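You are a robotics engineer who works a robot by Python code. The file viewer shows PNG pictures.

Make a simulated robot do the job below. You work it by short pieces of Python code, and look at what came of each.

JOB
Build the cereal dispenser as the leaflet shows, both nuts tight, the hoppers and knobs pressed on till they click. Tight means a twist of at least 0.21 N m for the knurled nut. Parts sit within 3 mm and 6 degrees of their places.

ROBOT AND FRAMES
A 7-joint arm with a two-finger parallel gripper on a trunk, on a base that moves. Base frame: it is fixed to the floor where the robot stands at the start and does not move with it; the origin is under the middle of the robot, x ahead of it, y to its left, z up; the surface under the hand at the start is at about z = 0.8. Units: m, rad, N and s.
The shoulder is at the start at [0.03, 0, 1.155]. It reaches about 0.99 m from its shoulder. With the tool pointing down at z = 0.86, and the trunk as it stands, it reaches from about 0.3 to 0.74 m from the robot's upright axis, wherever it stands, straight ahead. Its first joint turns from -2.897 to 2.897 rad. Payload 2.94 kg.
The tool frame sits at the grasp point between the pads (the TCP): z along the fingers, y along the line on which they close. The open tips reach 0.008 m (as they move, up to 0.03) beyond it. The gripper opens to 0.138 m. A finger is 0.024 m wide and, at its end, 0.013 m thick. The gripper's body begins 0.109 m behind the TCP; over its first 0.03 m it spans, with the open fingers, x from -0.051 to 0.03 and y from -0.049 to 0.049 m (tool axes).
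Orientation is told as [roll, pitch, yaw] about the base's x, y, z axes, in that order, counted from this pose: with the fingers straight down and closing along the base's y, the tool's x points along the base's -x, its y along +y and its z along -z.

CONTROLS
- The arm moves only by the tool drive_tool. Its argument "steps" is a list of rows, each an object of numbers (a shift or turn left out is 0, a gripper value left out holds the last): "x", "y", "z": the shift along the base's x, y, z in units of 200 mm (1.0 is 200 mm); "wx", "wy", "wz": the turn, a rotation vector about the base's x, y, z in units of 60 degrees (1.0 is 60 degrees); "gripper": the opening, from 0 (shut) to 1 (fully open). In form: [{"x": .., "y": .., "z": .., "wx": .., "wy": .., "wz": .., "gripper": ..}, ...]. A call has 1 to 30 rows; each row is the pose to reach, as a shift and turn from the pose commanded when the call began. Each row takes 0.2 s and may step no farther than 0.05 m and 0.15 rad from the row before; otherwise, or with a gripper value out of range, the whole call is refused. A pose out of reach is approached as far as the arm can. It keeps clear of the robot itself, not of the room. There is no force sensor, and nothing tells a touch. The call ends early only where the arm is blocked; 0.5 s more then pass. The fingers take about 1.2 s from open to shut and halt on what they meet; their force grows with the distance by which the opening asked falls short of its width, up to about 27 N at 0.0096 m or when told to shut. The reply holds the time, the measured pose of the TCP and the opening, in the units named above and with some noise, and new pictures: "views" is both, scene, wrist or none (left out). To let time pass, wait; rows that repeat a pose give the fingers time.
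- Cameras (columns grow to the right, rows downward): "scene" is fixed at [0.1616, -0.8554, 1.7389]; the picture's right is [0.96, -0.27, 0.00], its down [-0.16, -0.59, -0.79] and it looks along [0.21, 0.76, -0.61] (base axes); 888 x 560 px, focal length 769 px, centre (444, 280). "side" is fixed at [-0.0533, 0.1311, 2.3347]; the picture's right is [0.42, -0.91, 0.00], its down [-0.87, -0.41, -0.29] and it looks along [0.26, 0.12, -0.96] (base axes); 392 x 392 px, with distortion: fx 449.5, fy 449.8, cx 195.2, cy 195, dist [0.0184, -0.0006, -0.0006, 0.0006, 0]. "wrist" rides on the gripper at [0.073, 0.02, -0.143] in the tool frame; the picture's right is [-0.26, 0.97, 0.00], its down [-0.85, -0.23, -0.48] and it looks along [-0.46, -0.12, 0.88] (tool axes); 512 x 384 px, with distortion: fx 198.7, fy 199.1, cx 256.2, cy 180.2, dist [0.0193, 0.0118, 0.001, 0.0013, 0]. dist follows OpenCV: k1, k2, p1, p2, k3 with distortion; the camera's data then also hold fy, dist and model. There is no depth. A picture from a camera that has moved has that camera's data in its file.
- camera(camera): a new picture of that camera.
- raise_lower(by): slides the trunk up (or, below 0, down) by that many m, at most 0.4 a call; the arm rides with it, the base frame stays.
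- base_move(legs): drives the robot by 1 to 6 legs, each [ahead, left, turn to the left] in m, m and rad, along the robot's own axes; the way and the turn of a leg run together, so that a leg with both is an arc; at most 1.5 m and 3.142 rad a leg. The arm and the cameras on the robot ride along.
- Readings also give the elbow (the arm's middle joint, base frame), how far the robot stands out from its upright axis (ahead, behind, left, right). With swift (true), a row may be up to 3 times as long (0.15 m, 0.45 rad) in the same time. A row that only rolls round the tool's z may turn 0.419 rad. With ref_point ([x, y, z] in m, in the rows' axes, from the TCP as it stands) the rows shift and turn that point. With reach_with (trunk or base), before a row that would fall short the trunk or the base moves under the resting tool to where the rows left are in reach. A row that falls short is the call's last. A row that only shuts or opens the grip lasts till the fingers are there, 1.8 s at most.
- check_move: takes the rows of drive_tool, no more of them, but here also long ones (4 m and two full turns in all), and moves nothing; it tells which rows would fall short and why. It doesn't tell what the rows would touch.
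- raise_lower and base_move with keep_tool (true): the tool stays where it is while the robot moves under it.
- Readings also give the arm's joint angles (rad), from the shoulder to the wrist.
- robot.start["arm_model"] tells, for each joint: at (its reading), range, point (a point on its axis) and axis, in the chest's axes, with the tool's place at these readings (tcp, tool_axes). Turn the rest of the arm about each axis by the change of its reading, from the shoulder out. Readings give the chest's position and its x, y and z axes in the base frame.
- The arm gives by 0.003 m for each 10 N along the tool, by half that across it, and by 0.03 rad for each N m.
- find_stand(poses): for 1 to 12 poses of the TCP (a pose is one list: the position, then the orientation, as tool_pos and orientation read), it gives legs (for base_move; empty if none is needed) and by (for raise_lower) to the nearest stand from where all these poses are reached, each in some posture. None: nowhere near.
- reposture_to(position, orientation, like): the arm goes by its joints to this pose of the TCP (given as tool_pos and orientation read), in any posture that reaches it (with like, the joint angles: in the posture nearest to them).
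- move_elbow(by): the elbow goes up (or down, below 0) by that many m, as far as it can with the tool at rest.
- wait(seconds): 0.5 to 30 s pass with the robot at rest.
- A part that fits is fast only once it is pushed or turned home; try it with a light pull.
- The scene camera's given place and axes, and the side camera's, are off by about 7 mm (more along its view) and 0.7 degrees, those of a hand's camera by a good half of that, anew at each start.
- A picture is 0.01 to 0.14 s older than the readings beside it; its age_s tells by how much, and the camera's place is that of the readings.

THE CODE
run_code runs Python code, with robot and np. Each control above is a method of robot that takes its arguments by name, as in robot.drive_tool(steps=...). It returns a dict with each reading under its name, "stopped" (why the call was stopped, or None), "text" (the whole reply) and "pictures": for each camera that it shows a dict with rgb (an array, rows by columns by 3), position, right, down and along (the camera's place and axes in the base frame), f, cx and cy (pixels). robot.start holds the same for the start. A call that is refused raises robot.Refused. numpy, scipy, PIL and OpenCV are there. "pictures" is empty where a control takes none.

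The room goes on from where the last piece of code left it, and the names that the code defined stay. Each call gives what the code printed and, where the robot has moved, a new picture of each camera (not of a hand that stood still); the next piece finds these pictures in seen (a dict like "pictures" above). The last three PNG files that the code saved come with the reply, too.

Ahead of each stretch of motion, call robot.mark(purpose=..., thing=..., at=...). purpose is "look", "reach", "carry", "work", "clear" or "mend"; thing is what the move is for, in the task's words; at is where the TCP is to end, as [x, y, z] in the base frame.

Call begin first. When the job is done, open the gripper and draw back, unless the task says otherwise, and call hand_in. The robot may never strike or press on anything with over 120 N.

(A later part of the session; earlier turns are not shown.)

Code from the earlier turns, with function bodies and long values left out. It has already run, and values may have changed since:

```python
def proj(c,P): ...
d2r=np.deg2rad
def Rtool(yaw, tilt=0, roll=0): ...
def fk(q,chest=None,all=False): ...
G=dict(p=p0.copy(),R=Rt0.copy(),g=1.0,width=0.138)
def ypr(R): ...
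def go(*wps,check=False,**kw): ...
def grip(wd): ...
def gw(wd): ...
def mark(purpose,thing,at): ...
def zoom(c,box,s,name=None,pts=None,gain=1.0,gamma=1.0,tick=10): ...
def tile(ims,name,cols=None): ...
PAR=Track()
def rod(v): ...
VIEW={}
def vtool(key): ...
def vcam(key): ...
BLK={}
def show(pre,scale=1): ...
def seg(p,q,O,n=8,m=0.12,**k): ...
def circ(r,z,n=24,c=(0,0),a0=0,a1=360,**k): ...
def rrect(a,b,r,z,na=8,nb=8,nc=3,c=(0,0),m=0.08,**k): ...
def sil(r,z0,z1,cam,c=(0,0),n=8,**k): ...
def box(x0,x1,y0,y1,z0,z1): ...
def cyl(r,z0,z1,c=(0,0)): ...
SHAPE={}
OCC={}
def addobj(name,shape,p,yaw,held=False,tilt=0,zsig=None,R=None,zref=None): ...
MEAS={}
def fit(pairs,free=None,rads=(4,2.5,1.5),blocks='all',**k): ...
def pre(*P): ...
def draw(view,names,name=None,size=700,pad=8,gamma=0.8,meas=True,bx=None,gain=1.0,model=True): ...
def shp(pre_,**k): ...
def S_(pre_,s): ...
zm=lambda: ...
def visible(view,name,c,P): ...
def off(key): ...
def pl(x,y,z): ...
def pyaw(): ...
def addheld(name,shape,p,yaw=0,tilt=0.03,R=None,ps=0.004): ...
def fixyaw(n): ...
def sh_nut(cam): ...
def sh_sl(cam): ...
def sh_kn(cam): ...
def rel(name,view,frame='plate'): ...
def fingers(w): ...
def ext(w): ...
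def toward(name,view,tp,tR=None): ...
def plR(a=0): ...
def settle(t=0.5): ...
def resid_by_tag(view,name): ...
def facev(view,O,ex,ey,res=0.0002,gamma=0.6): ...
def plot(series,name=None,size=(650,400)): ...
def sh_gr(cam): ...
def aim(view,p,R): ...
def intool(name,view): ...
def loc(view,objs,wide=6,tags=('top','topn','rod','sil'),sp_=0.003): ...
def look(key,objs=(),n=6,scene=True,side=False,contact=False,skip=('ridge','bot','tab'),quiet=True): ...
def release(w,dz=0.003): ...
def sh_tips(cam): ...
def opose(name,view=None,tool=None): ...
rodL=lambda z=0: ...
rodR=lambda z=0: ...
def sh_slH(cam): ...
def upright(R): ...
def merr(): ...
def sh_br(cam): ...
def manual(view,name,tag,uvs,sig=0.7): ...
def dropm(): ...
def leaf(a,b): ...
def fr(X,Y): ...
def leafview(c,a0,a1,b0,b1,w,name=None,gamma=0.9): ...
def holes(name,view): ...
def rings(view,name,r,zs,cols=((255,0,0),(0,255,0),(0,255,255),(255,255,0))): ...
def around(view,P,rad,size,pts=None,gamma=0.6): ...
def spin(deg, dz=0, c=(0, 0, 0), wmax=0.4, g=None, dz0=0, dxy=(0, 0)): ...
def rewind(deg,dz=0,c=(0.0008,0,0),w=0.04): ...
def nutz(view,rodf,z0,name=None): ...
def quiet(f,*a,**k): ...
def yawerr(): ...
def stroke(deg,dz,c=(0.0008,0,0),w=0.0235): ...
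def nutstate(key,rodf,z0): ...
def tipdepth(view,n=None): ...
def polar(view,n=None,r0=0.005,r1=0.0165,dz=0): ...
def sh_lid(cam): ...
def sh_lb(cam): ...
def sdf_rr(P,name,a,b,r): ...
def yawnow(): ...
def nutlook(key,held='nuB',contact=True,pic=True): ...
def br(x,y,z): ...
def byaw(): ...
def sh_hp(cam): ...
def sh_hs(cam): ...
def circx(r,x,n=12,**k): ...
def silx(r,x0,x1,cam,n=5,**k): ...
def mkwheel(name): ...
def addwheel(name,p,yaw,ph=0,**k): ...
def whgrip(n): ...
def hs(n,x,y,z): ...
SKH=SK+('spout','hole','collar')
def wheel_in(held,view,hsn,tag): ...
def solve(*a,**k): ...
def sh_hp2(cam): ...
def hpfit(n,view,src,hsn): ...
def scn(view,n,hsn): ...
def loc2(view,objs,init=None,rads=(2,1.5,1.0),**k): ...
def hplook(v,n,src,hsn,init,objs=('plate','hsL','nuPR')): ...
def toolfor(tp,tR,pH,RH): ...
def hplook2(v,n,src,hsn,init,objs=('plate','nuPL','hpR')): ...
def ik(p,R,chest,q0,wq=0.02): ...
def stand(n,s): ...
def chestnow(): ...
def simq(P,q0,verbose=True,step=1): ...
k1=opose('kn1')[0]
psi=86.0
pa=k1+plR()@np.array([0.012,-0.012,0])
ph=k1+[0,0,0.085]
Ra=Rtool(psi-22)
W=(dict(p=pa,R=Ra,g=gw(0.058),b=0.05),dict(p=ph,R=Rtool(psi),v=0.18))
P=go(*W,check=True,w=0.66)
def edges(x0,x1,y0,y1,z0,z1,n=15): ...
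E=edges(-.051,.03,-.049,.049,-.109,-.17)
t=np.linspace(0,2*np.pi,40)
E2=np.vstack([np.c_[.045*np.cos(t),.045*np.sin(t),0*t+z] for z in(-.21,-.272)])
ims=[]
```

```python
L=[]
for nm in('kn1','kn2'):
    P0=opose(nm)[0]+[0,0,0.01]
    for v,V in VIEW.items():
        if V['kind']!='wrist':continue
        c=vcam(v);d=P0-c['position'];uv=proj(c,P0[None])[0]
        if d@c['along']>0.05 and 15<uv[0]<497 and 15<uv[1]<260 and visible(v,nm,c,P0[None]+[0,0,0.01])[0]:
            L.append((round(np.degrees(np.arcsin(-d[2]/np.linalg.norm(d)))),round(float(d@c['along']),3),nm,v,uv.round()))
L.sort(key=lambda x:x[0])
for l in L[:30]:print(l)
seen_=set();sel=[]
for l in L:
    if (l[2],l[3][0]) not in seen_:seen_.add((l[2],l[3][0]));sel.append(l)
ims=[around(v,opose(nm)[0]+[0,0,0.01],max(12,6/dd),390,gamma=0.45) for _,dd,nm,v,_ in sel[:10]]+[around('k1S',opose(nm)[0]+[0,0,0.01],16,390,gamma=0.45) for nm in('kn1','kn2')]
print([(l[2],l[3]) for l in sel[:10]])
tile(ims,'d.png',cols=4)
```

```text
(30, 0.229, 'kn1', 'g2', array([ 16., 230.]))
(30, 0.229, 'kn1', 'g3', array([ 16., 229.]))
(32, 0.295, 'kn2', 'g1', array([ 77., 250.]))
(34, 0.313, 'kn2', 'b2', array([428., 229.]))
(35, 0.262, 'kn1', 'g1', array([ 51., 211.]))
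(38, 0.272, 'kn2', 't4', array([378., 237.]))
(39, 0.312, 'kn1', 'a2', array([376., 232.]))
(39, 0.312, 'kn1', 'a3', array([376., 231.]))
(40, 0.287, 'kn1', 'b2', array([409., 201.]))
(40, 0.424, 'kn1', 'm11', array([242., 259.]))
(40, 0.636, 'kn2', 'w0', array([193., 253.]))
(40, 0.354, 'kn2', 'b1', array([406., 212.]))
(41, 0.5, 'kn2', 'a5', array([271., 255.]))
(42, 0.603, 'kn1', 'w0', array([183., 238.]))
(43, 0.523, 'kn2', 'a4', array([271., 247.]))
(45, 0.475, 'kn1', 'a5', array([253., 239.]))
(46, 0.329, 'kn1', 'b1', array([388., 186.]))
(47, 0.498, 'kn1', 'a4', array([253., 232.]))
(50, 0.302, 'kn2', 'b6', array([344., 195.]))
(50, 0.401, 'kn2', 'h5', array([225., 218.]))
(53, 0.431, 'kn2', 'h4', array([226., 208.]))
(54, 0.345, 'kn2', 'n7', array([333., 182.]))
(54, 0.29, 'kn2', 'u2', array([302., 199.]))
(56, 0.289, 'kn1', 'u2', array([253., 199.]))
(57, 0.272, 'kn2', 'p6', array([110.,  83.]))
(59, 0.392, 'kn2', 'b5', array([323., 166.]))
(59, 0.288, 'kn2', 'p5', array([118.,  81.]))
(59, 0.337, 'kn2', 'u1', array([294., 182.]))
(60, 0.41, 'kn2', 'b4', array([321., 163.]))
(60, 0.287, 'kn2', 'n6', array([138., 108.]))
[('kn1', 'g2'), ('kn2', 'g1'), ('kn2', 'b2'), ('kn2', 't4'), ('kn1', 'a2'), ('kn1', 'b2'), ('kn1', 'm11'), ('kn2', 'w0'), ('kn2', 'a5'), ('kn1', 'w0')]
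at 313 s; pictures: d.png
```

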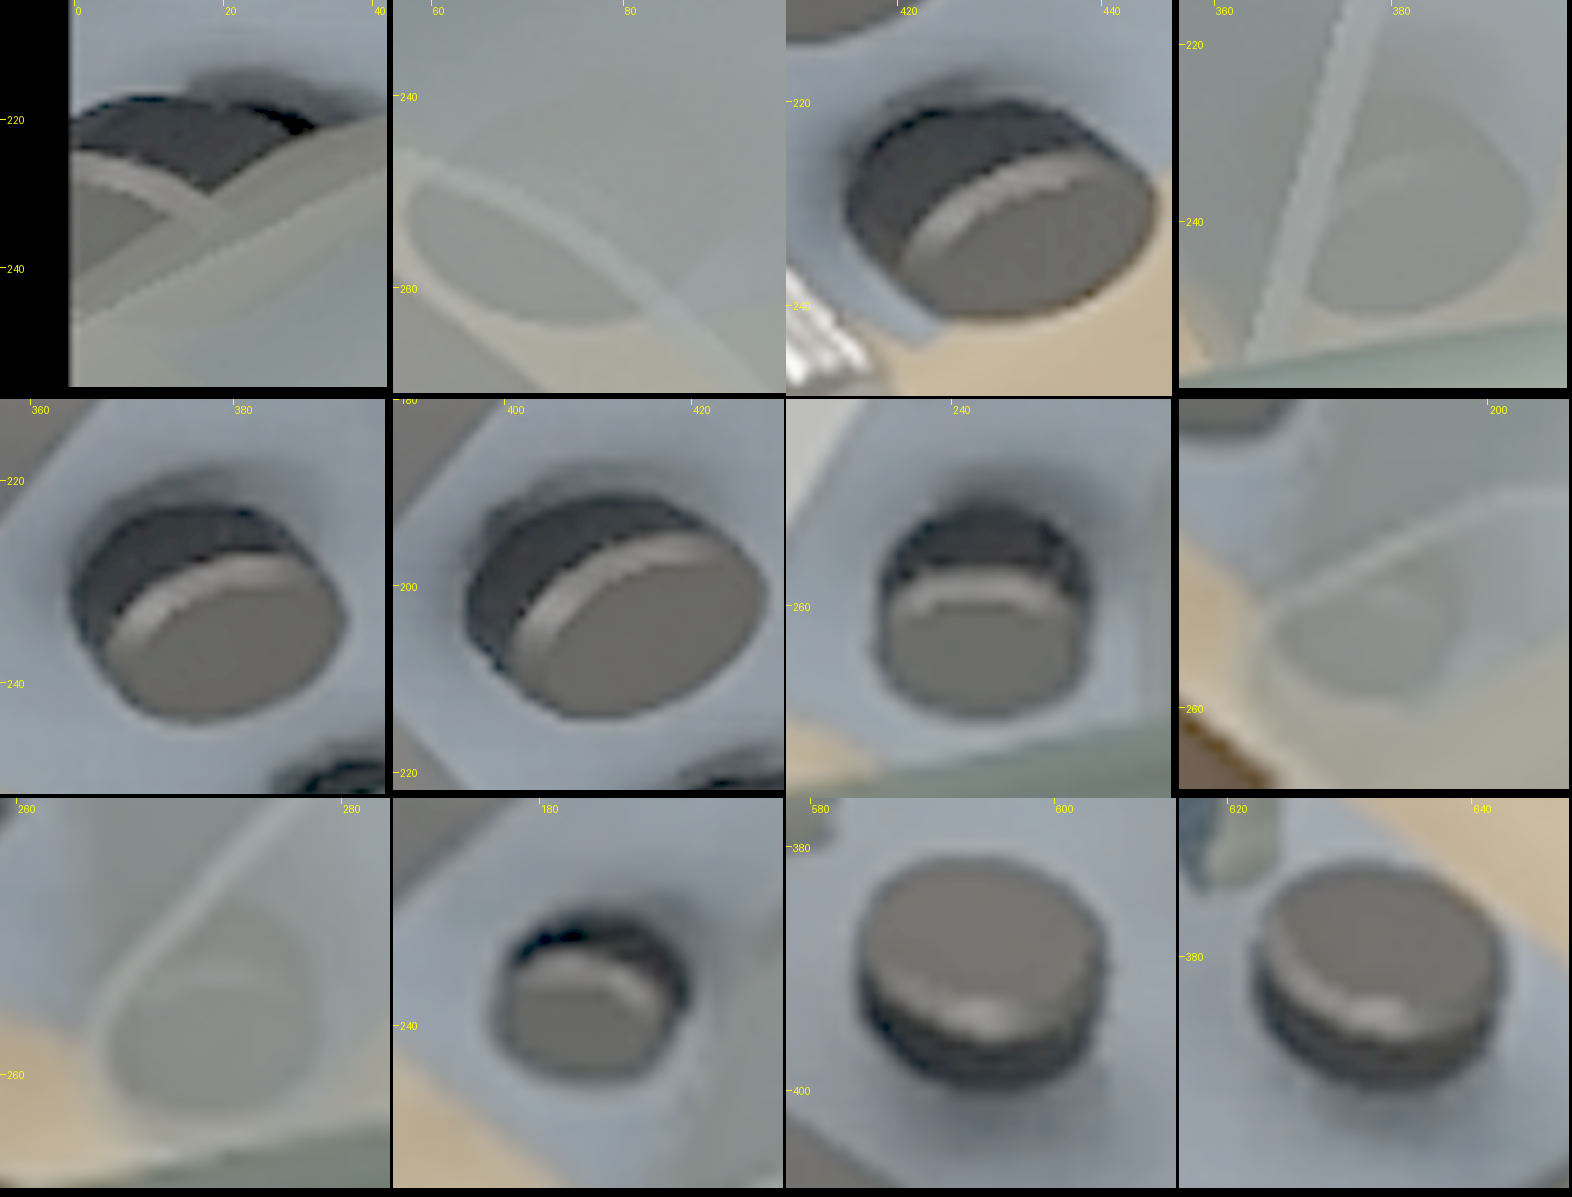

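```python
shp('K2',r=(0.017,0.001),r1=(0.0147,0.002),h=(0.022,0.004),h2=(0.019,0.004),h3=(0.007,0.004))
def sh_kn2(cam):
    r,r1,h,h2,h3=S_('K2','r r1 h h2 h3')
    el=np.arctan2(cam[2]-h,np.hypot(*cam[:2]));steep=el>d2r(55)
    return [circ(r,h2,24,face=-1,pol=-1,tag='far' if steep else 'bot',sig=0.4),circ(r1,h,24,face=-1,pol=1 if steep else -1,tag='flatf',sig=0.4),circ(r1,h,24,face=1,pol=0,tag='flatn',sig=0.5),
            circ(r,h2,24,face=1,pol=1,tag='edge',sig=0.5),circ(r,h3,24,face=1,pol=-1,tag='under_',sig=0.4),sil(r,h3,h2,cam,n=3,pol=-1,tag='ksil',sig=0.4)]
SHAPE['knob2']=sh_kn2;OCC['knob2']=lambda s:[]
for a,b in(('ka','kn1'),('kb','kn2')):addobj(a,'knob2',[PAR[b+'.x'],PAR[b+'.y'],0],0,zsig=0,zref=zm);fixyaw(a)
prs=[('a2','ka'),('b2','ka'),('b2','kb'),('k1','ka'),('k1','kb'),('k1S','ka'),('k1S','kb'),('u1','kb'),('b1','ka'),('b1','kb'),('n6','ka'),('n6','kb'),('p6','kb'),('v9','ka')]
sv={}
for v,_ in prs:
    if v not in sv: sv[v]=VIEW[v].get('objs');VIEW[v]['objs']=[o for o in (sv[v] or []) if o not in('kn1','kn2')]
fit(prs,free=pre('ka.','kb.','K2.'),rads=(2.5,1.5,1.0),thr=4,blocks=None)
show('K2.');show('ka.');show('kb.')
tile([draw(v,[o],pad=5,size=390,gamma=0.45) for v,o in prs[:12]],'d.png',cols=4)
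```

```text
a2/ka:28,0.14 b2/ka:45,0.14 b2/kb:43,0.17 k1/ka:56,0.23 k1/kb:26,0.48 k1S/ka:46,0.21 k1S/kb:46,0.18 u1/kb:56,0.27 b1/ka:47,0.14 b1/kb:44,0.11 n6/ka:57,0.20 n6/kb:56,0.16 p6/kb:57,0.13 v9/ka:46,0.17
K2. r=0.0171(0.0000) r1=0.0140(0.0001) h=0.0217(0.0001) h2=0.0193(0.0001) h3=0.0077(0.0002)
ka. x=0.6449(0.0001) y=-0.0432(0.0001) z=0.0000(0.0000) c=0.0000(0.0000) a=0.0000(0.0000) b=0.0000(0.0000)
kb. x=0.7151(0.0001) y=-0.0418(0.0001) z=0.0000(0.0000) c=0.0000(0.0000) a=0.0000(0.0000) b=0.0000(0.0000)
at 313 s; pictures: d.png
```

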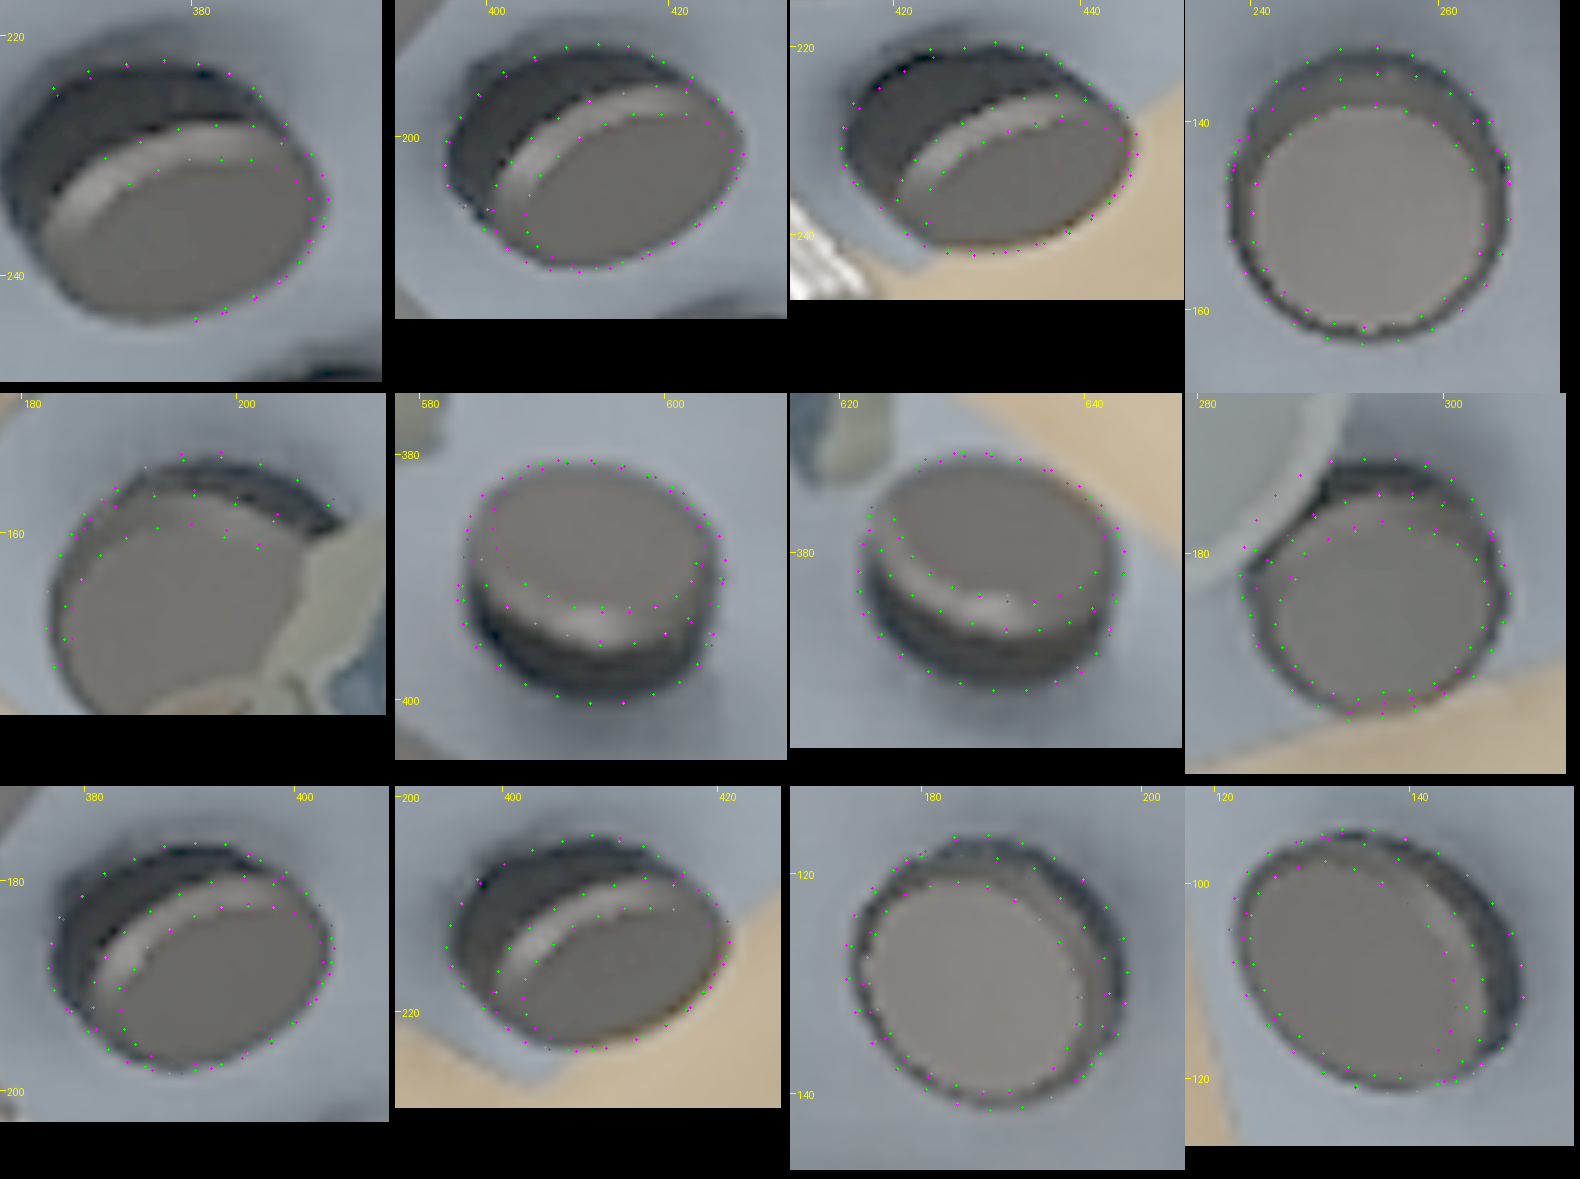

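```python
for v in sv:VIEW[v]['objs']=sv[v]
for k in list(BLK):
    if k.endswith(':kn1') or k.endswith(':kn2'):
        if k.split(':')[1] in('k1','u4','u5','u6','u7'):BLK.pop(k)
loc2('k1',['plate','nuPR','trayP','ka','kb'],thr=4)
print(intool('ka','k1'),off('k1')[0])
pt=opose('ka')[0]+[0,0,0.0355]
a=aim('k1',pt,Rtool(psi))
go(dict(**a,g=gw(0.052)),v=0.1)
look('k2',['plate'],skip=SKH+('under','vert','slotw','foot','cvert','rim','throat'))
loc2('k2',['plate','ka','trayP'],thr=4,rads=(3,2,1.2))
print(intool('ka','k2'))
draw('k2',['ka','kb'],'a.png',pad=25,size=900,gamma=0.5)
```

```text
k1/plate:25,0.30 k1/nuPR:24,0.23 k1/trayP:48,0.15 k1/ka:57,0.10 k1/kb:26,0.25
k1. x=-0.0004(0.0001) y=-0.0015(0.0001) z=0.0004(0.0001) a=-0.0029(0.0006) b=0.0025(0.0007) c=0.0009(0.0004)
(array([-0.0027, -0.0014,  0.0855]), array([-85.7801,  -0.4339,   0.3561])) [ 0.0006  0.0021 -0.0005]
t 315.0 stop None | p [ 0.647  -0.0403  0.8441] ypr [86.17  0.1  -0.43] | err mm [ 1.5  0.8 -0.3] deg [-0.28 -0.   -0.05] | w 0.0519 | q [-0.75, 1.096, 0.086, 1.084, -0.096, 0.96, -0.674] chest z 1.1534
k2 mean err [0.1 0.4 0.1] [-0.26  0.05  0.07]
k2/plate:23,0.25 k2/ka:55,0.12 k2/trayP:51,0.12
k2. x=-0.0005(0.0001) y=-0.0009(0.0001) z=-0.0005(0.0002) a=0.0015(0.0008) b=-0.0006(0.0011) c=0.0008(0.0006)
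(array([0.0016, 0.0003, 0.0345]), array([-86.3371,   0.4157,  -0.1809]))
at 315 s; pictures: scene, wrist, side, a.png
```

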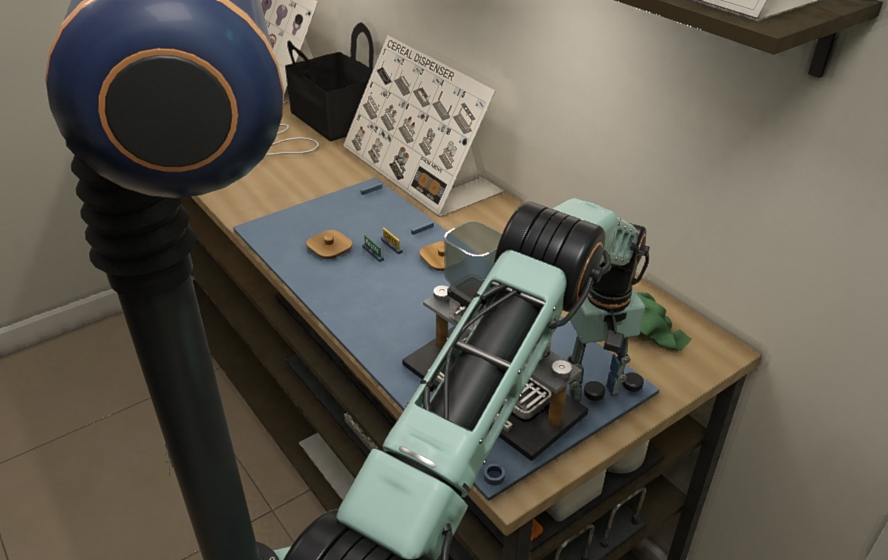

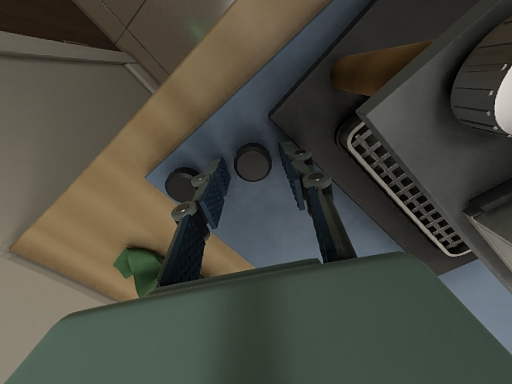

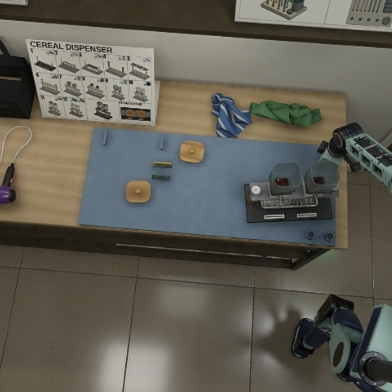

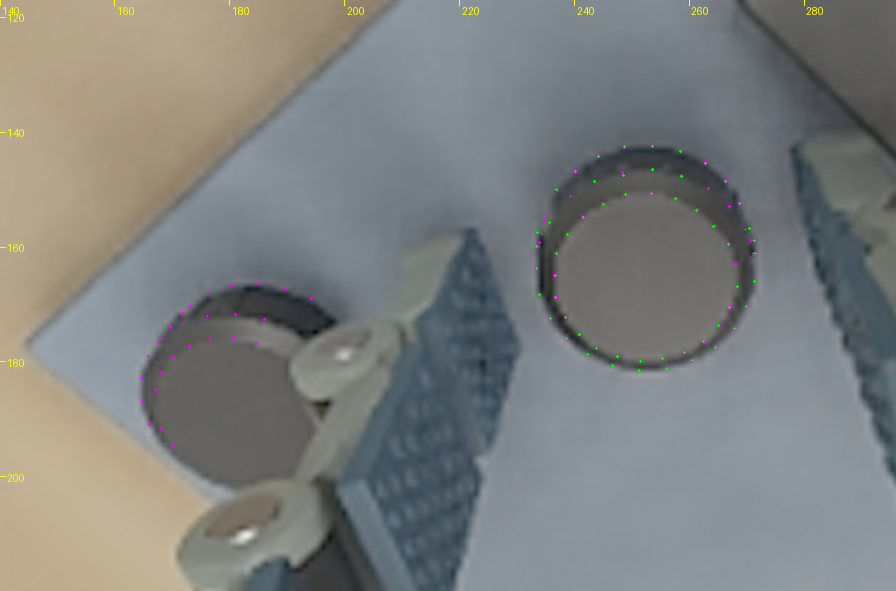

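```python
grip(0.020)
look('k3',['plate'],skip=SKH+('under','vert','slotw','foot','cvert','rim','throat'))
addheld('kH','knob2',[0.0016,0,0.0345],yaw=0,tilt=0.02);fixyaw('kH')
fit([('k3','kH')],free=pre('kH.'),thr=4,rads=(2,1.2,1.0));show('kH.')
draw('k3',['kH'],'a.png',pad=15,size=800,gamma=0.5)
show('PL.')
OBS={'hpR':(-.032,.047,-.098,-.014,.15,.262),'hpL':(-.032,.047,.013,.098,.15,.262),'hsR':(-.019,.034,-.085,-.027,.08,.16),'hsL':(-.019,.034,.026,.085,.08,.16),
 'axR':(-.035,.039,-.06,-.052,.131,.139),'axL':(-.035,.039,.051,.06,.131,.139),'br':(-.023,.038,-.144,.144,.098,.1045),'nuR':(-.012,.027,-.147,-.109,0,.123),'nuL':(-.012,.027,.109,.147,0,.123),
 'tray':(-.04,.055,-.11,.11,0,.02),'plate':(-.075,.075,-.15,.15,-.012,0.0),'table':(-.22,.6,-.26,1.2,-.1,-.012)}
def sdbox(Q,b):
    c=np.array([b[0]+b[1],b[2]+b[3],b[4]+b[5]])/2;h=np.array([b[1]-b[0],b[3]-b[2],b[5]-b[4]])/2;d=np.abs(Q-c)-h
    return np.linalg.norm(np.maximum(d,0),axis=1)+np.minimum(d.max(1),0)
def gpts(w,extra=None):
    e=ext(w);h=w/2;L=[]
    for s in(1,-1):
        L+=[edges(-.012,.012,s*h,s*(h+.013),e-.033,e,6),edges(-.016,.016,s*h,s*(h+.024),e-.072,e-.028,6),edges(-.015,.015,s*.02,s*max(.046,h+.02),-.11,e-.072,6)]
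    L+=[edges(-.03,.03,-.049,.049,-.109,-.175,8),edges(-.051,-.03,-.018,.018,-.115,-.16,5),edges(.058,.09,.003,.037,-.135,-.17,5)]
    t=np.linspace(0,2*np.pi,16)
    L+=[np.c_[r*np.cos(t),r*np.sin(t),0*t+z] for r,z in((.036,-.19),(.036,-.22),(.05,-.25),(.052,-.272),(.045,-.3))]
    if extra is not None:L.append(extra)
    return np.vstack(L)
def clearance(P,extra=None,q0=None,obs=None,ignore=()):
    ch=chestnow();q=np.array(G['q'] if q0 is None else q0,float);O=pl(0,0,0);Rp=plR();best={}
    for i,(p,R,g) in enumerate(P):
        Q=(gpts(max(g*0.138,G['width'] if extra is not None else 0),extra)@R.T+p-O)@Rp
        q,e=ik(p,R,ch,q,wq=0.01);pts=fk(q,ch,True)[2];F=(np.linspace(pts[3],pts[5],12)-O)@Rp
        for n,b in (obs or OBS).items():
            if n in ignore:continue
            d=min(sdbox(Q,b).min(),sdbox(F,b).min()-0.055)
            if d<best.get(n,(9,))[0]:best[n]=(round(float(d),3),i)
    print(best)
KX=edges(-.017,.017,-.017,.017,.0125,.0345,5)
def toolK(X,Y,Z,held):
    pH,RH=opose(held);ax=RH[:,2];R=Rtool(pyaw()+180,-90)
    a=R@ax;tgt=-plR()[:,0];R=rod(np.cross(a,tgt))@R
    return pl(X,Y,Z)-R@pH,R
pe,Re=toolK(-0.0345-0.045,-0.0559,0.135,'kH');print(ypr(Re))
W=(dict(p=G['p']+[0,0,0.03],v=0.12,b=0.015),dict(p=pl(0.095,-0.175,0.175),R=Rtool(118,0),b=0.05),dict(p=pl(-0.04,-0.19,0.19),R=Rtool(165,-15),b=0.05),dict(p=pl(-0.115,-0.11,0.165),R=Rtool(198,-50),b=0.05),dict(p=pe,R=Re))
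P=go(*W,check=True,w=0.62)
simq(P,G['q'],step=2);clearance(P[2:],KX)
```

```text
t 315.7 stop None | p [ 0.647  -0.0403  0.844 ] ypr [86.17  0.1  -0.43] | err mm [ 1.5  0.8 -0.4] deg [-0.29 -0.   -0.05] | w 0.0333 | q [-0.75, 1.096, 0.086, 1.084, -0.096, 0.958, -0.674] chest z 1.1534
k3 mean err [ 0.2  0.6 -0. ] [-0.23  0.03  0.07]
k3/kH:49,0.08
kH. x=0.0013(0.0004) y=-0.0001(0.0003) z=0.0351(0.0007) c=0.0000(0.0000) a=-0.0023(0.0151) b=-0.0030(0.0131)
PL. a=0.0697(0.0000) b=0.1473(0.0001) h=0.0127(0.0001) rx=0.0080(0.0001) ry=0.1279(0.0001) rh=0.1192(0.0030) rr=0.0039(0.0000) sx=-0.0559(0.0000) sy=0.0559(0.0000) sa=0.0058(0.0000) sb=0.0336(0.0000) sh=0.0093(0.0001) st=0.0039(0.0000) gx=0.0070(0.0030) ga=0.0370(0.0030) gb=0.1000(0.0030) gr=0.0150(0.0030) gh=0.0020(0.0010) tl=0.0180(0.0000) tr=0.0034(0.0001)
[  28.3097  -89.8307 -179.933 ]
28 rows: every row is in reach
0 tcp [ 0.109 -0.128  0.035] q [-0.75  1.07  0.09  1.1  -0.09  0.97 -0.67] e 0.000 d 0.642 elb [-0.19 -0.23  0.47]
2 tcp [ 0.106 -0.139  0.082] q [-0.71  0.98  0.12  1.13 -0.12  1.03 -0.81] e 0.000 d 0.636 elb [-0.2  -0.24  0.5 ]
4 tcp [ 0.1   -0.16   0.135] q [-0.65  0.88  0.18  1.17 -0.15  1.1  -1.05] e 0.000 d 0.630 elb [-0.21 -0.26  0.53]
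6 tcp [ 0.084 -0.175  0.173] q [-0.61  0.78  0.22  1.25 -0.2   1.13 -1.27] e 0.000 d 0.617 elb [-0.23 -0.27  0.56]
8 tcp [ 0.048 -0.18   0.18 ] q [-0.61  0.66  0.25  1.45 -0.28  1.04 -1.4 ] e 0.000 d 0.577 elb [-0.26 -0.28  0.6 ]
10 tcp [ 0.011 -0.184  0.184] q [-0.62  0.54  0.27  1.65 -0.37  0.94 -1.51] e 0.000 d 0.531 elb [-0.3  -0.28  0.62]
12 tcp [-0.027 -0.188  0.188] q [-0.63  0.42  0.3   1.85 -0.47  0.85 -1.6 ] e 0.000 d 0.483 elb [-0.33 -0.28  0.65]
14 tcp [-0.054 -0.175  0.185] q [-0.73  0.33  0.28  2.04 -0.67  0.71 -1.49] e 0.000 d 0.430 elb [-0.37 -0.27  0.66]
16 tcp [-0.076 -0.152  0.178] q [-0.91  0.29  0.24  2.22 -1.07  0.62 -1.14] e 0.000 d 0.378 elb [-0.39 -0.25  0.67]
18 tcp [-0.097 -0.129  0.171] q [-1.06  0.3   0.24  2.36 -1.5   0.69 -0.72] e 0.000 d 0.333 elb [-0.4  -0.23  0.67]
20 tcp [-0.113 -0.107  0.163] q [-1.17  0.4   0.27  2.46 -1.82  0.91 -0.38] e 0.000 d 0.301 elb [-0.38 -0.2   0.65]
22 tcp [-0.115 -0.089  0.153] q [-1.3   0.61  0.25  2.48 -1.99  1.25 -0.11] e 0.000 d 0.295 elb [-0.35 -0.14  0.61]
24 tcp [-0.115 -0.071  0.142] q [-1.43  0.85  0.18  2.42 -2.05  1.56  0.06] e 0.000 d 0.314 elb [-0.34 -0.07  0.54]
26 tcp [-0.115 -0.058  0.135] q [-1.5   1.03  0.12  2.34 -2.06  1.74  0.15] e 0.000 d 0.340 elb [-0.33 -0.03  0.49]
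27 tcp [-0.115 -0.056  0.134] q [-1.51  1.05  0.11  2.32 -2.05  1.77  0.16] e 0.000 d 0.345 elb [-0.33 -0.03  0.48]
{'hpR': (0.019, 1), 'hpL': (0.065, 25), 'hsR': (0.042, 0), 'hsL': (0.084, 25), 'axR': (0.043, 21), 'axL': (0.092, 25), 'br': (0.023, 1), 'nuR': (0.031, 0), 'nuL': (0.153, 25), 'tray': (0.043, 0), 'plate': (0.048, 0), 'table': (0.059, 0)}
at 316 s; pictures: scene, wrist, side, a.png
```

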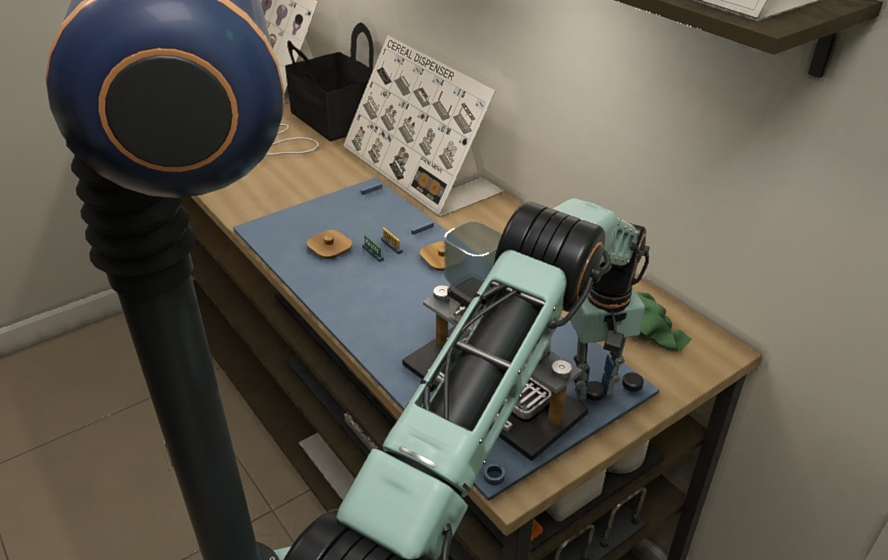

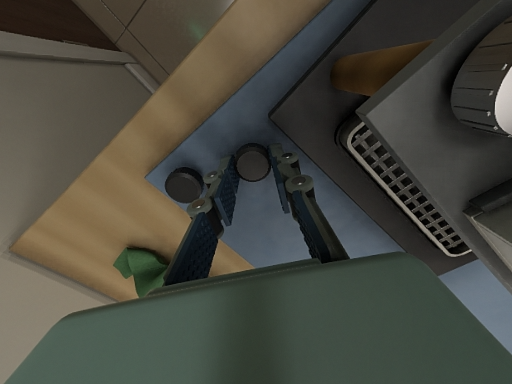

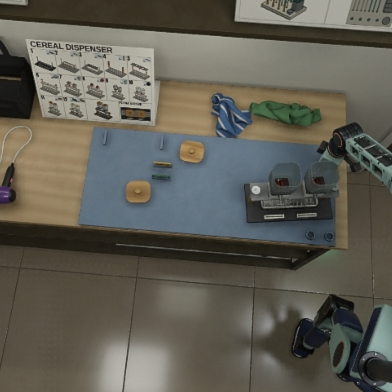

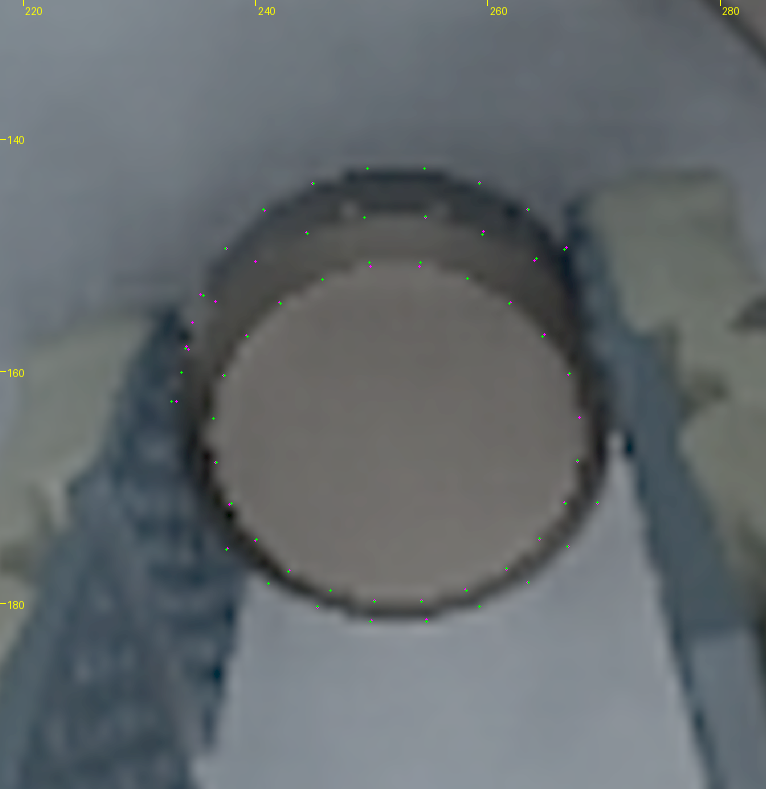

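```python
mark('carry','knob',pe+plR()@np.array([0.057,0,0]))
go(*W,w=0.62)
look('k4',['plate'],skip=SKH,side=True)
c=vcam('k4');zoom(c,(120,20,400,270),4,'a.png',gamma=0.6,tick=20)
```

```text
t 321.8 stop None | p [ 0.4143 -0.0825  0.9564] ypr [121.01 -89.81 -87.24] | err mm [0.1 1.8 0.6] deg [0.09 0.25 0.01] | w 0.0333 | q [-1.543, 1.049, 0.075, 2.327, -2.042, 1.737, 0.178] chest z 1.1543
k4 mean err [0.3 0.2 0.8] [-0.    0.18  0.02]
at 322 s; pictures: scene, wrist, side, a.png
```

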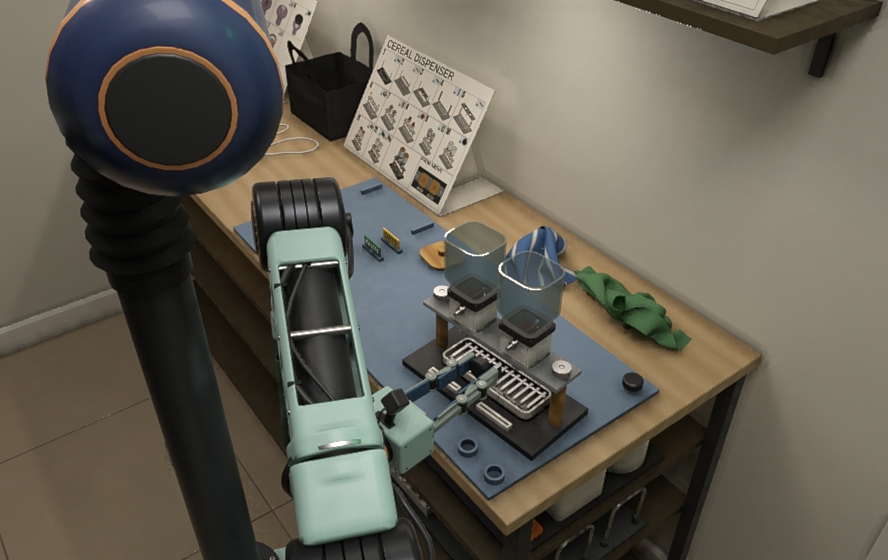

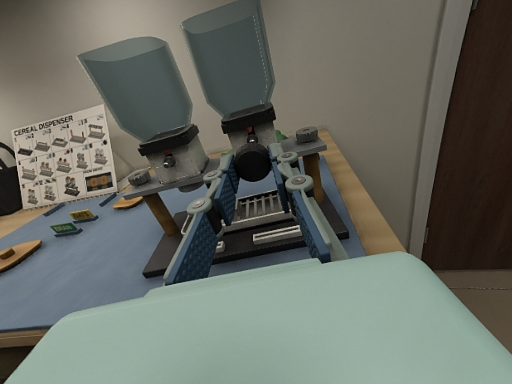

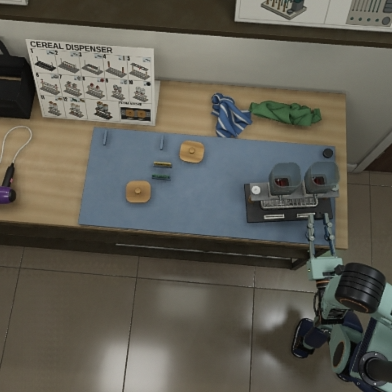

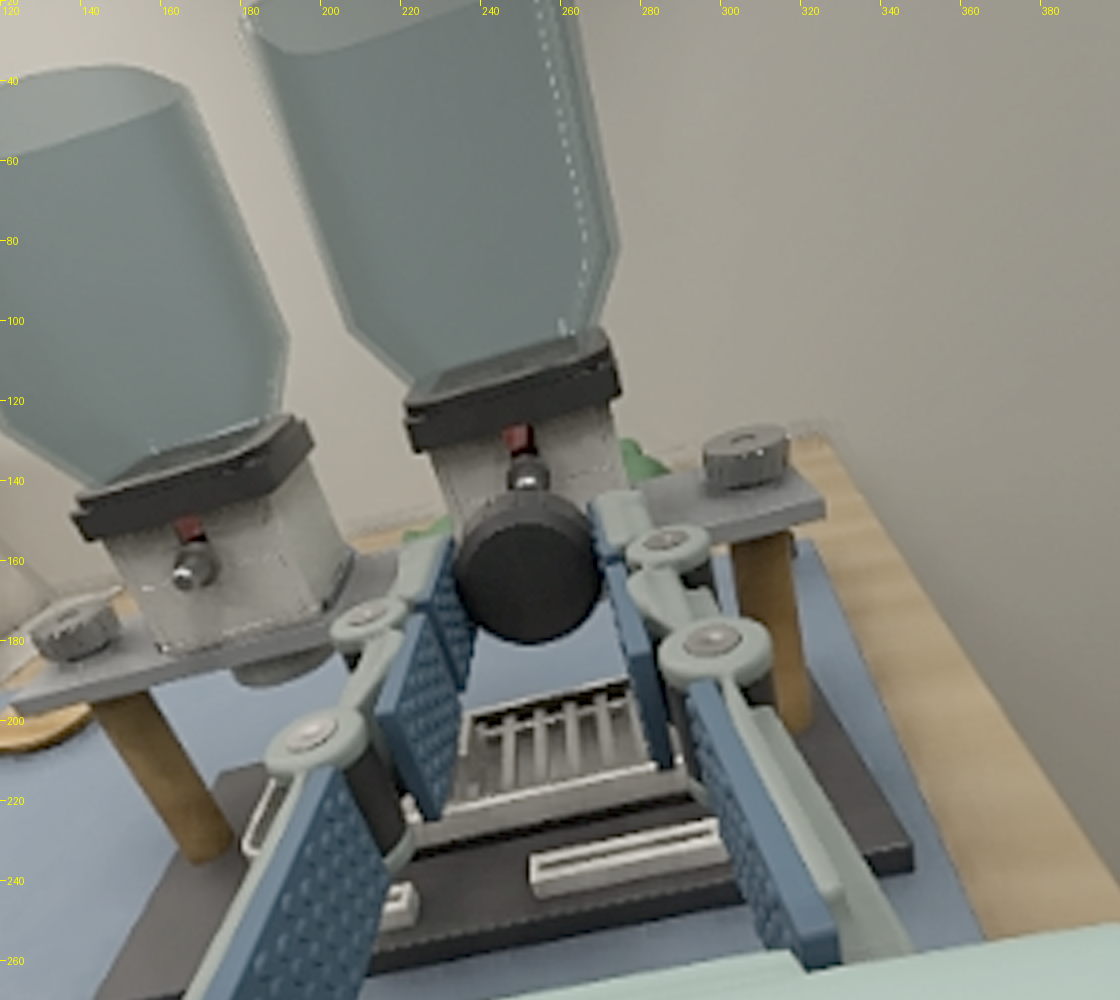

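```python
VIEW['k4']['objs']=['plate','brP','hsL','hsR','kH'];OCC['knob2']=lambda s:[] if s else [cyl(.0175,.006,.022)]
VIEW['k4']['skip']=SKH+('under','slotw','in','throat','rim','rin','rout')
def sh_hf(cam):
    # front view of a fitted hopper: collar bottom and sides, body silhouettes
    a,b,r,h,ca,cb,ch,cr,z0=S_('H2','a b r h ca cb ch cr z0');L=[rrect(ca,cb,cr,z0,8,8,2,face=1,pol=-1,tag='foot',sig=0.3)]
    fx=[cam[0]>ca,cam[0]<-ca];fy=[cam[1]>cb,cam[1]<-cb]
    for (A,B,Rr,za,zb,n,tag) in((ca,cb,cr,z0,z0+ch,2,'cvert'),(a,b,r,0.045,h-0.005,6,'bsil')):
        Cs=[np.array([s*(A-Rr),u*(B-Rr)]) for s in(1,-1) for u in(1,-1)];v=-cam[:2]/np.linalg.norm(cam[:2]);w=np.array([-v[1],v[0]])
        for sg in(1,-1):
            best=max(Cs,key=lambda c0:sg*((c0-cam[:2])@w)/((c0-cam[:2])@v)+Rr/np.linalg.norm(c0-cam[:2]))
            d=cam[:2]-best;D=np.linalg.norm(d);d/=D;n_=np.array([-d[1],d[0]]);n_*=np.sign(n_@w)*sg;n_=n_*np.sqrt(1-(Rr/D)**2)+d*Rr/D;q=best+n_*Rr
            L.append(seg((*q,za),(*q,zb),(*n_,0),n,0.3 if n==2 else 0.05,pol=-1,tag=tag,sig=0.4))
    return L
SHAPE['hopF']=sh_hf;OCC['hopF']=lambda s:[]
for a,b in(('fL','hpL'),('fR','hpR')):addobj(a,'hopF',opose(b)[0],np.degrees(PAR[b+'.c']),zsig=0.001)
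loc('k4',['plate','brP','nuPL','nuPR','slPL','slPR','fL','fR'],wide=4,tags=('top','topn'))
draw('k4',['plate','brP','nuPL','nuPR','slPL','slPR','fL','fR'],'a.png',size=1300,gamma=0.6)
```

```text
k4/plate:14,0.15
k4/plate:48,0.09 k4/brP:24,0.43 k4/nuPL:21,0.77 k4/nuPR:24,0.44 k4/slPL:11,0.30 k4/slPR:11,1.17 k4/fL:29,0.82 k4/fR:20,0.48
k4. x=-0.0028(0.0002) y=-0.0015(0.0002) z=0.0016(0.0002) a=0.0012(0.0009) b=0.0015(0.0011) c=-0.0021(0.0012)
at 322 s; pictures: a.png
```

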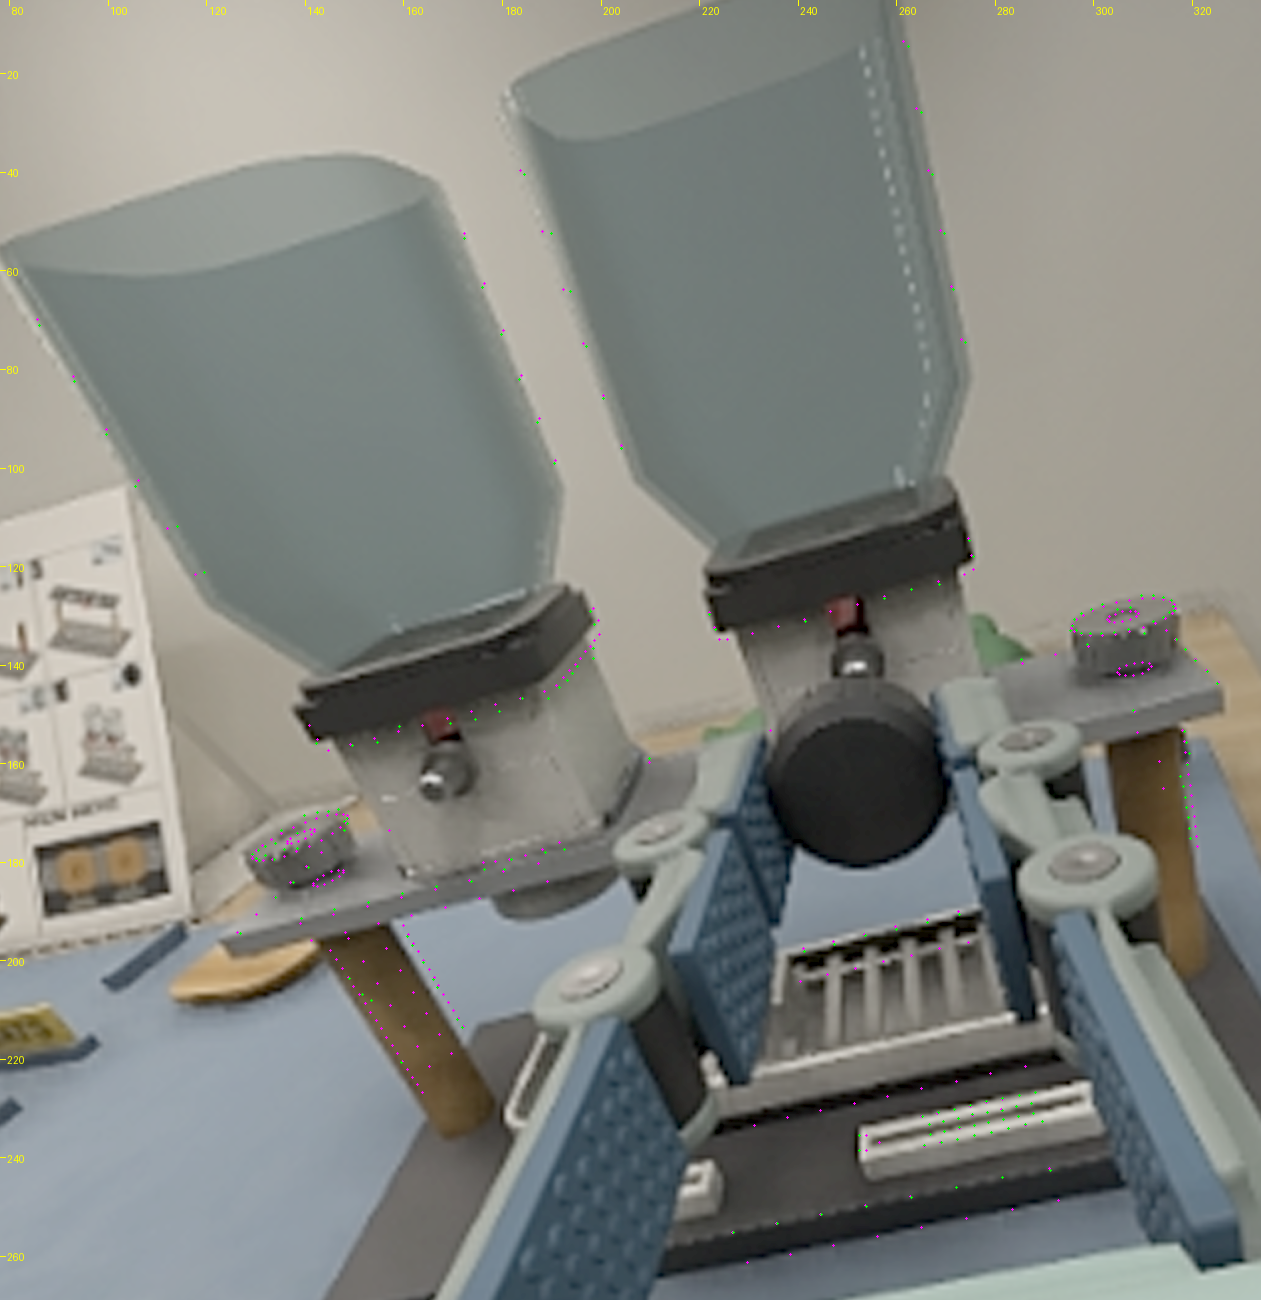

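```python
shp('AX',r=(0.0038,0.0005),cr=(0.006,0.0007),cx=(0.011,0.0015),cw=(0.003,0.001))
def sh_ax(cam):
    r,cr,cx,cw=S_('AX','r cr cx cw')
    return [circx(r,0,14,tag='tip',face=-1,sig=0.4),circx(r,0,14,tag='tipn',face=1,sig=0.8),silx(r,0,cx,cam,3,tag='shaft',sig=0.5),circx(cr,cx,16,face=-1,pol=-1,tag='col',sig=0.4),circx(cr,cx+cw,16,face=1,pol=0,tag='coln',sig=0.5)]
SHAPE['axle']=sh_ax
addobj('axR','axle',hs('hsR',-0.042,0,0.0535),pyaw(),zsig=0.002);fixyaw('axR')
addobj('axL','axle',hs('hsL',-0.042,0,0.0535),pyaw()+0.4,zsig=0.002);fixyaw('axL')
VIEW['k4S']['objs']=['kH'];VIEW['k4S']['skip']=()
ims=[draw('k4',['axR'],pad=12,size=600,gamma=0.6),draw('k4',['axL'],pad=12,size=600,gamma=0.6),draw('k4S',['axR'],pad=10,size=600,gamma=0.7),draw('k4S',['kH'],pad=10,size=600,gamma=0.5),
 draw('k4',['axR'],pad=12,size=600,gamma=0.6,model=False),draw('k4S',['kH'],pad=10,size=600,gamma=0.5,model=False)]
tile(ims,'a.png',cols=3)
```

```text
at 322 s; pictures: a.png
```

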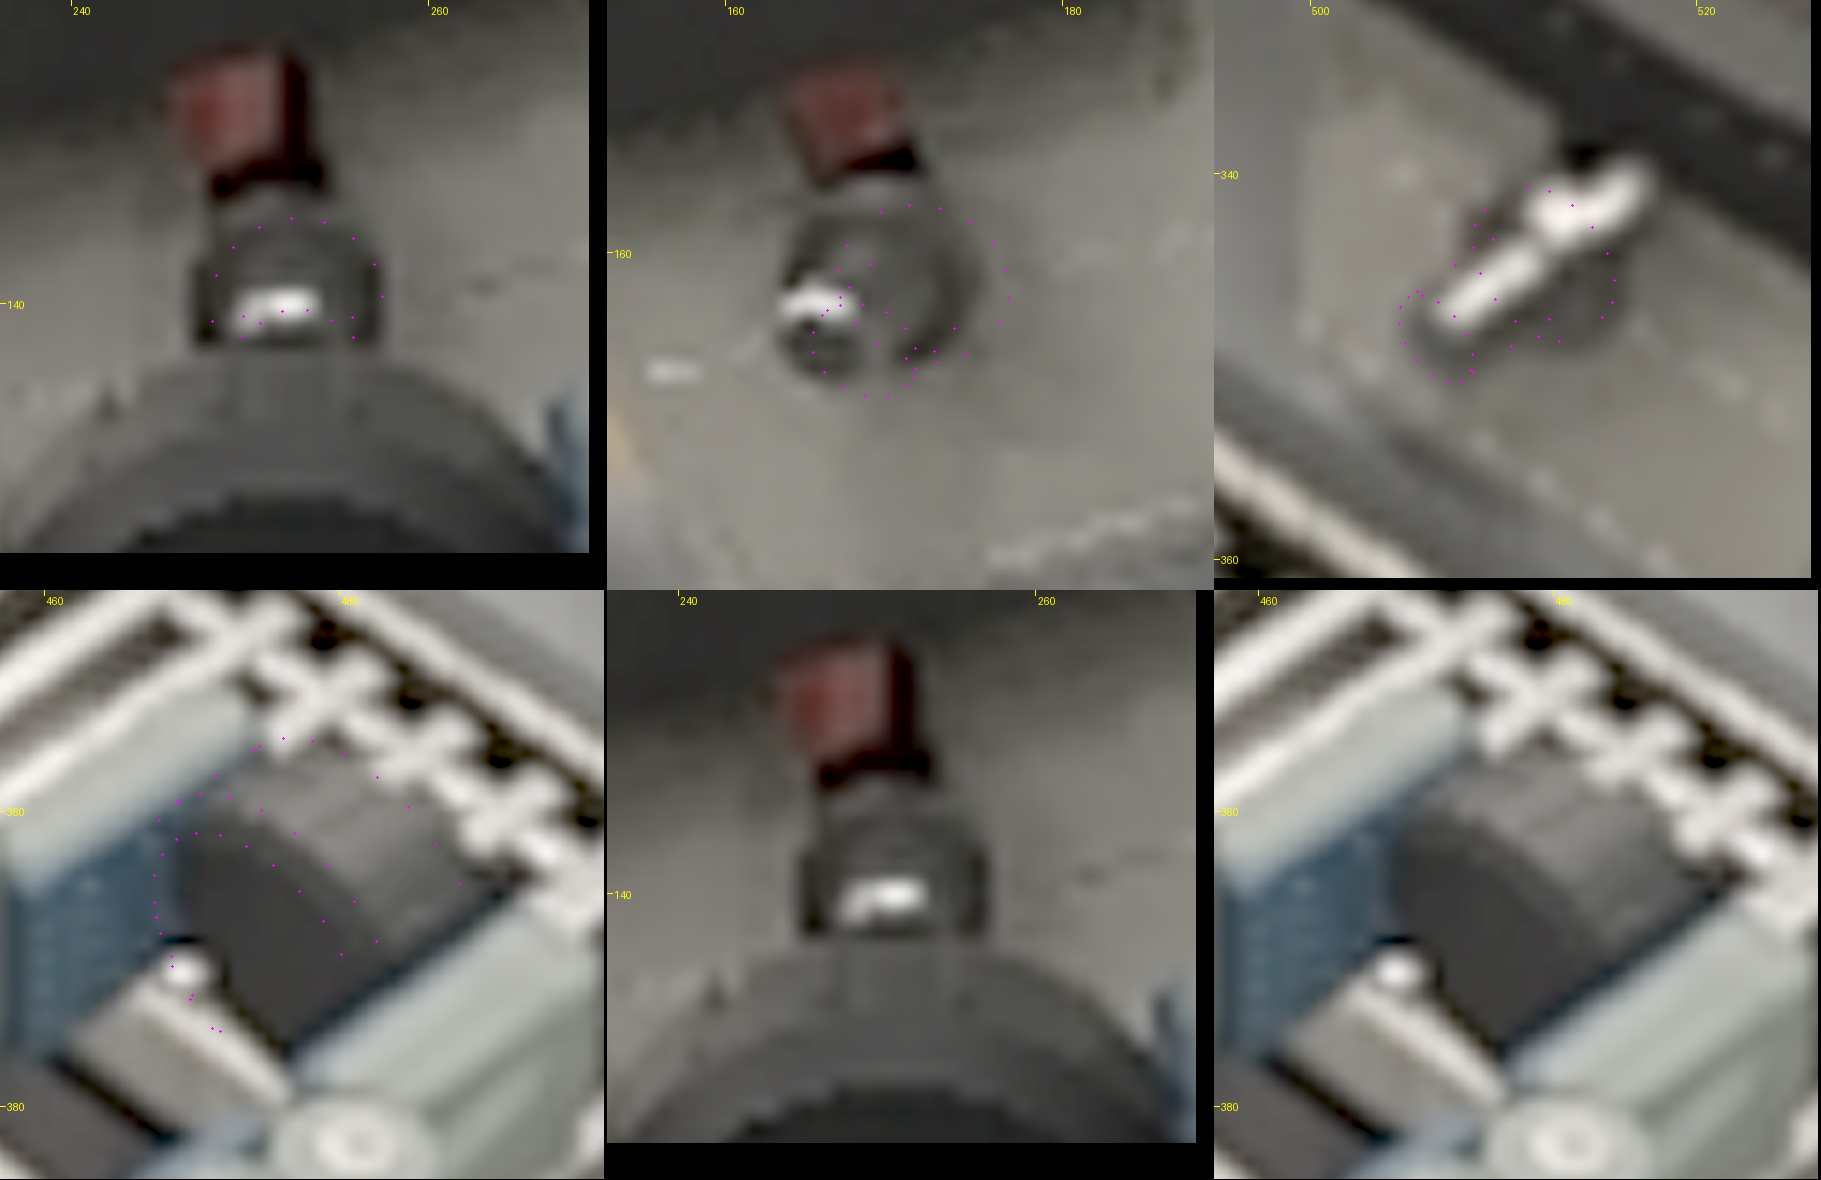

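```python
for k in list(BLK):
    if k.startswith('e:k4:'):BLK.pop(k);MEAS.pop(k,None)
for a in 'xyzabc':dict.__setitem__(PAR,'k4.'+a,0.0)
VIEW['k4']['skip']=('ridge','tab','rod','low','spout','hole','collar','under','slotw','in')
draw('k4',['plate','brP','nuPL','nuPR','fL','fR','hsL','hsR','axL','axR'],'a.png',size=1500,gamma=0.6,bx=(110,90,360,290))
```

```text
at 322 s; pictures: a.png
```

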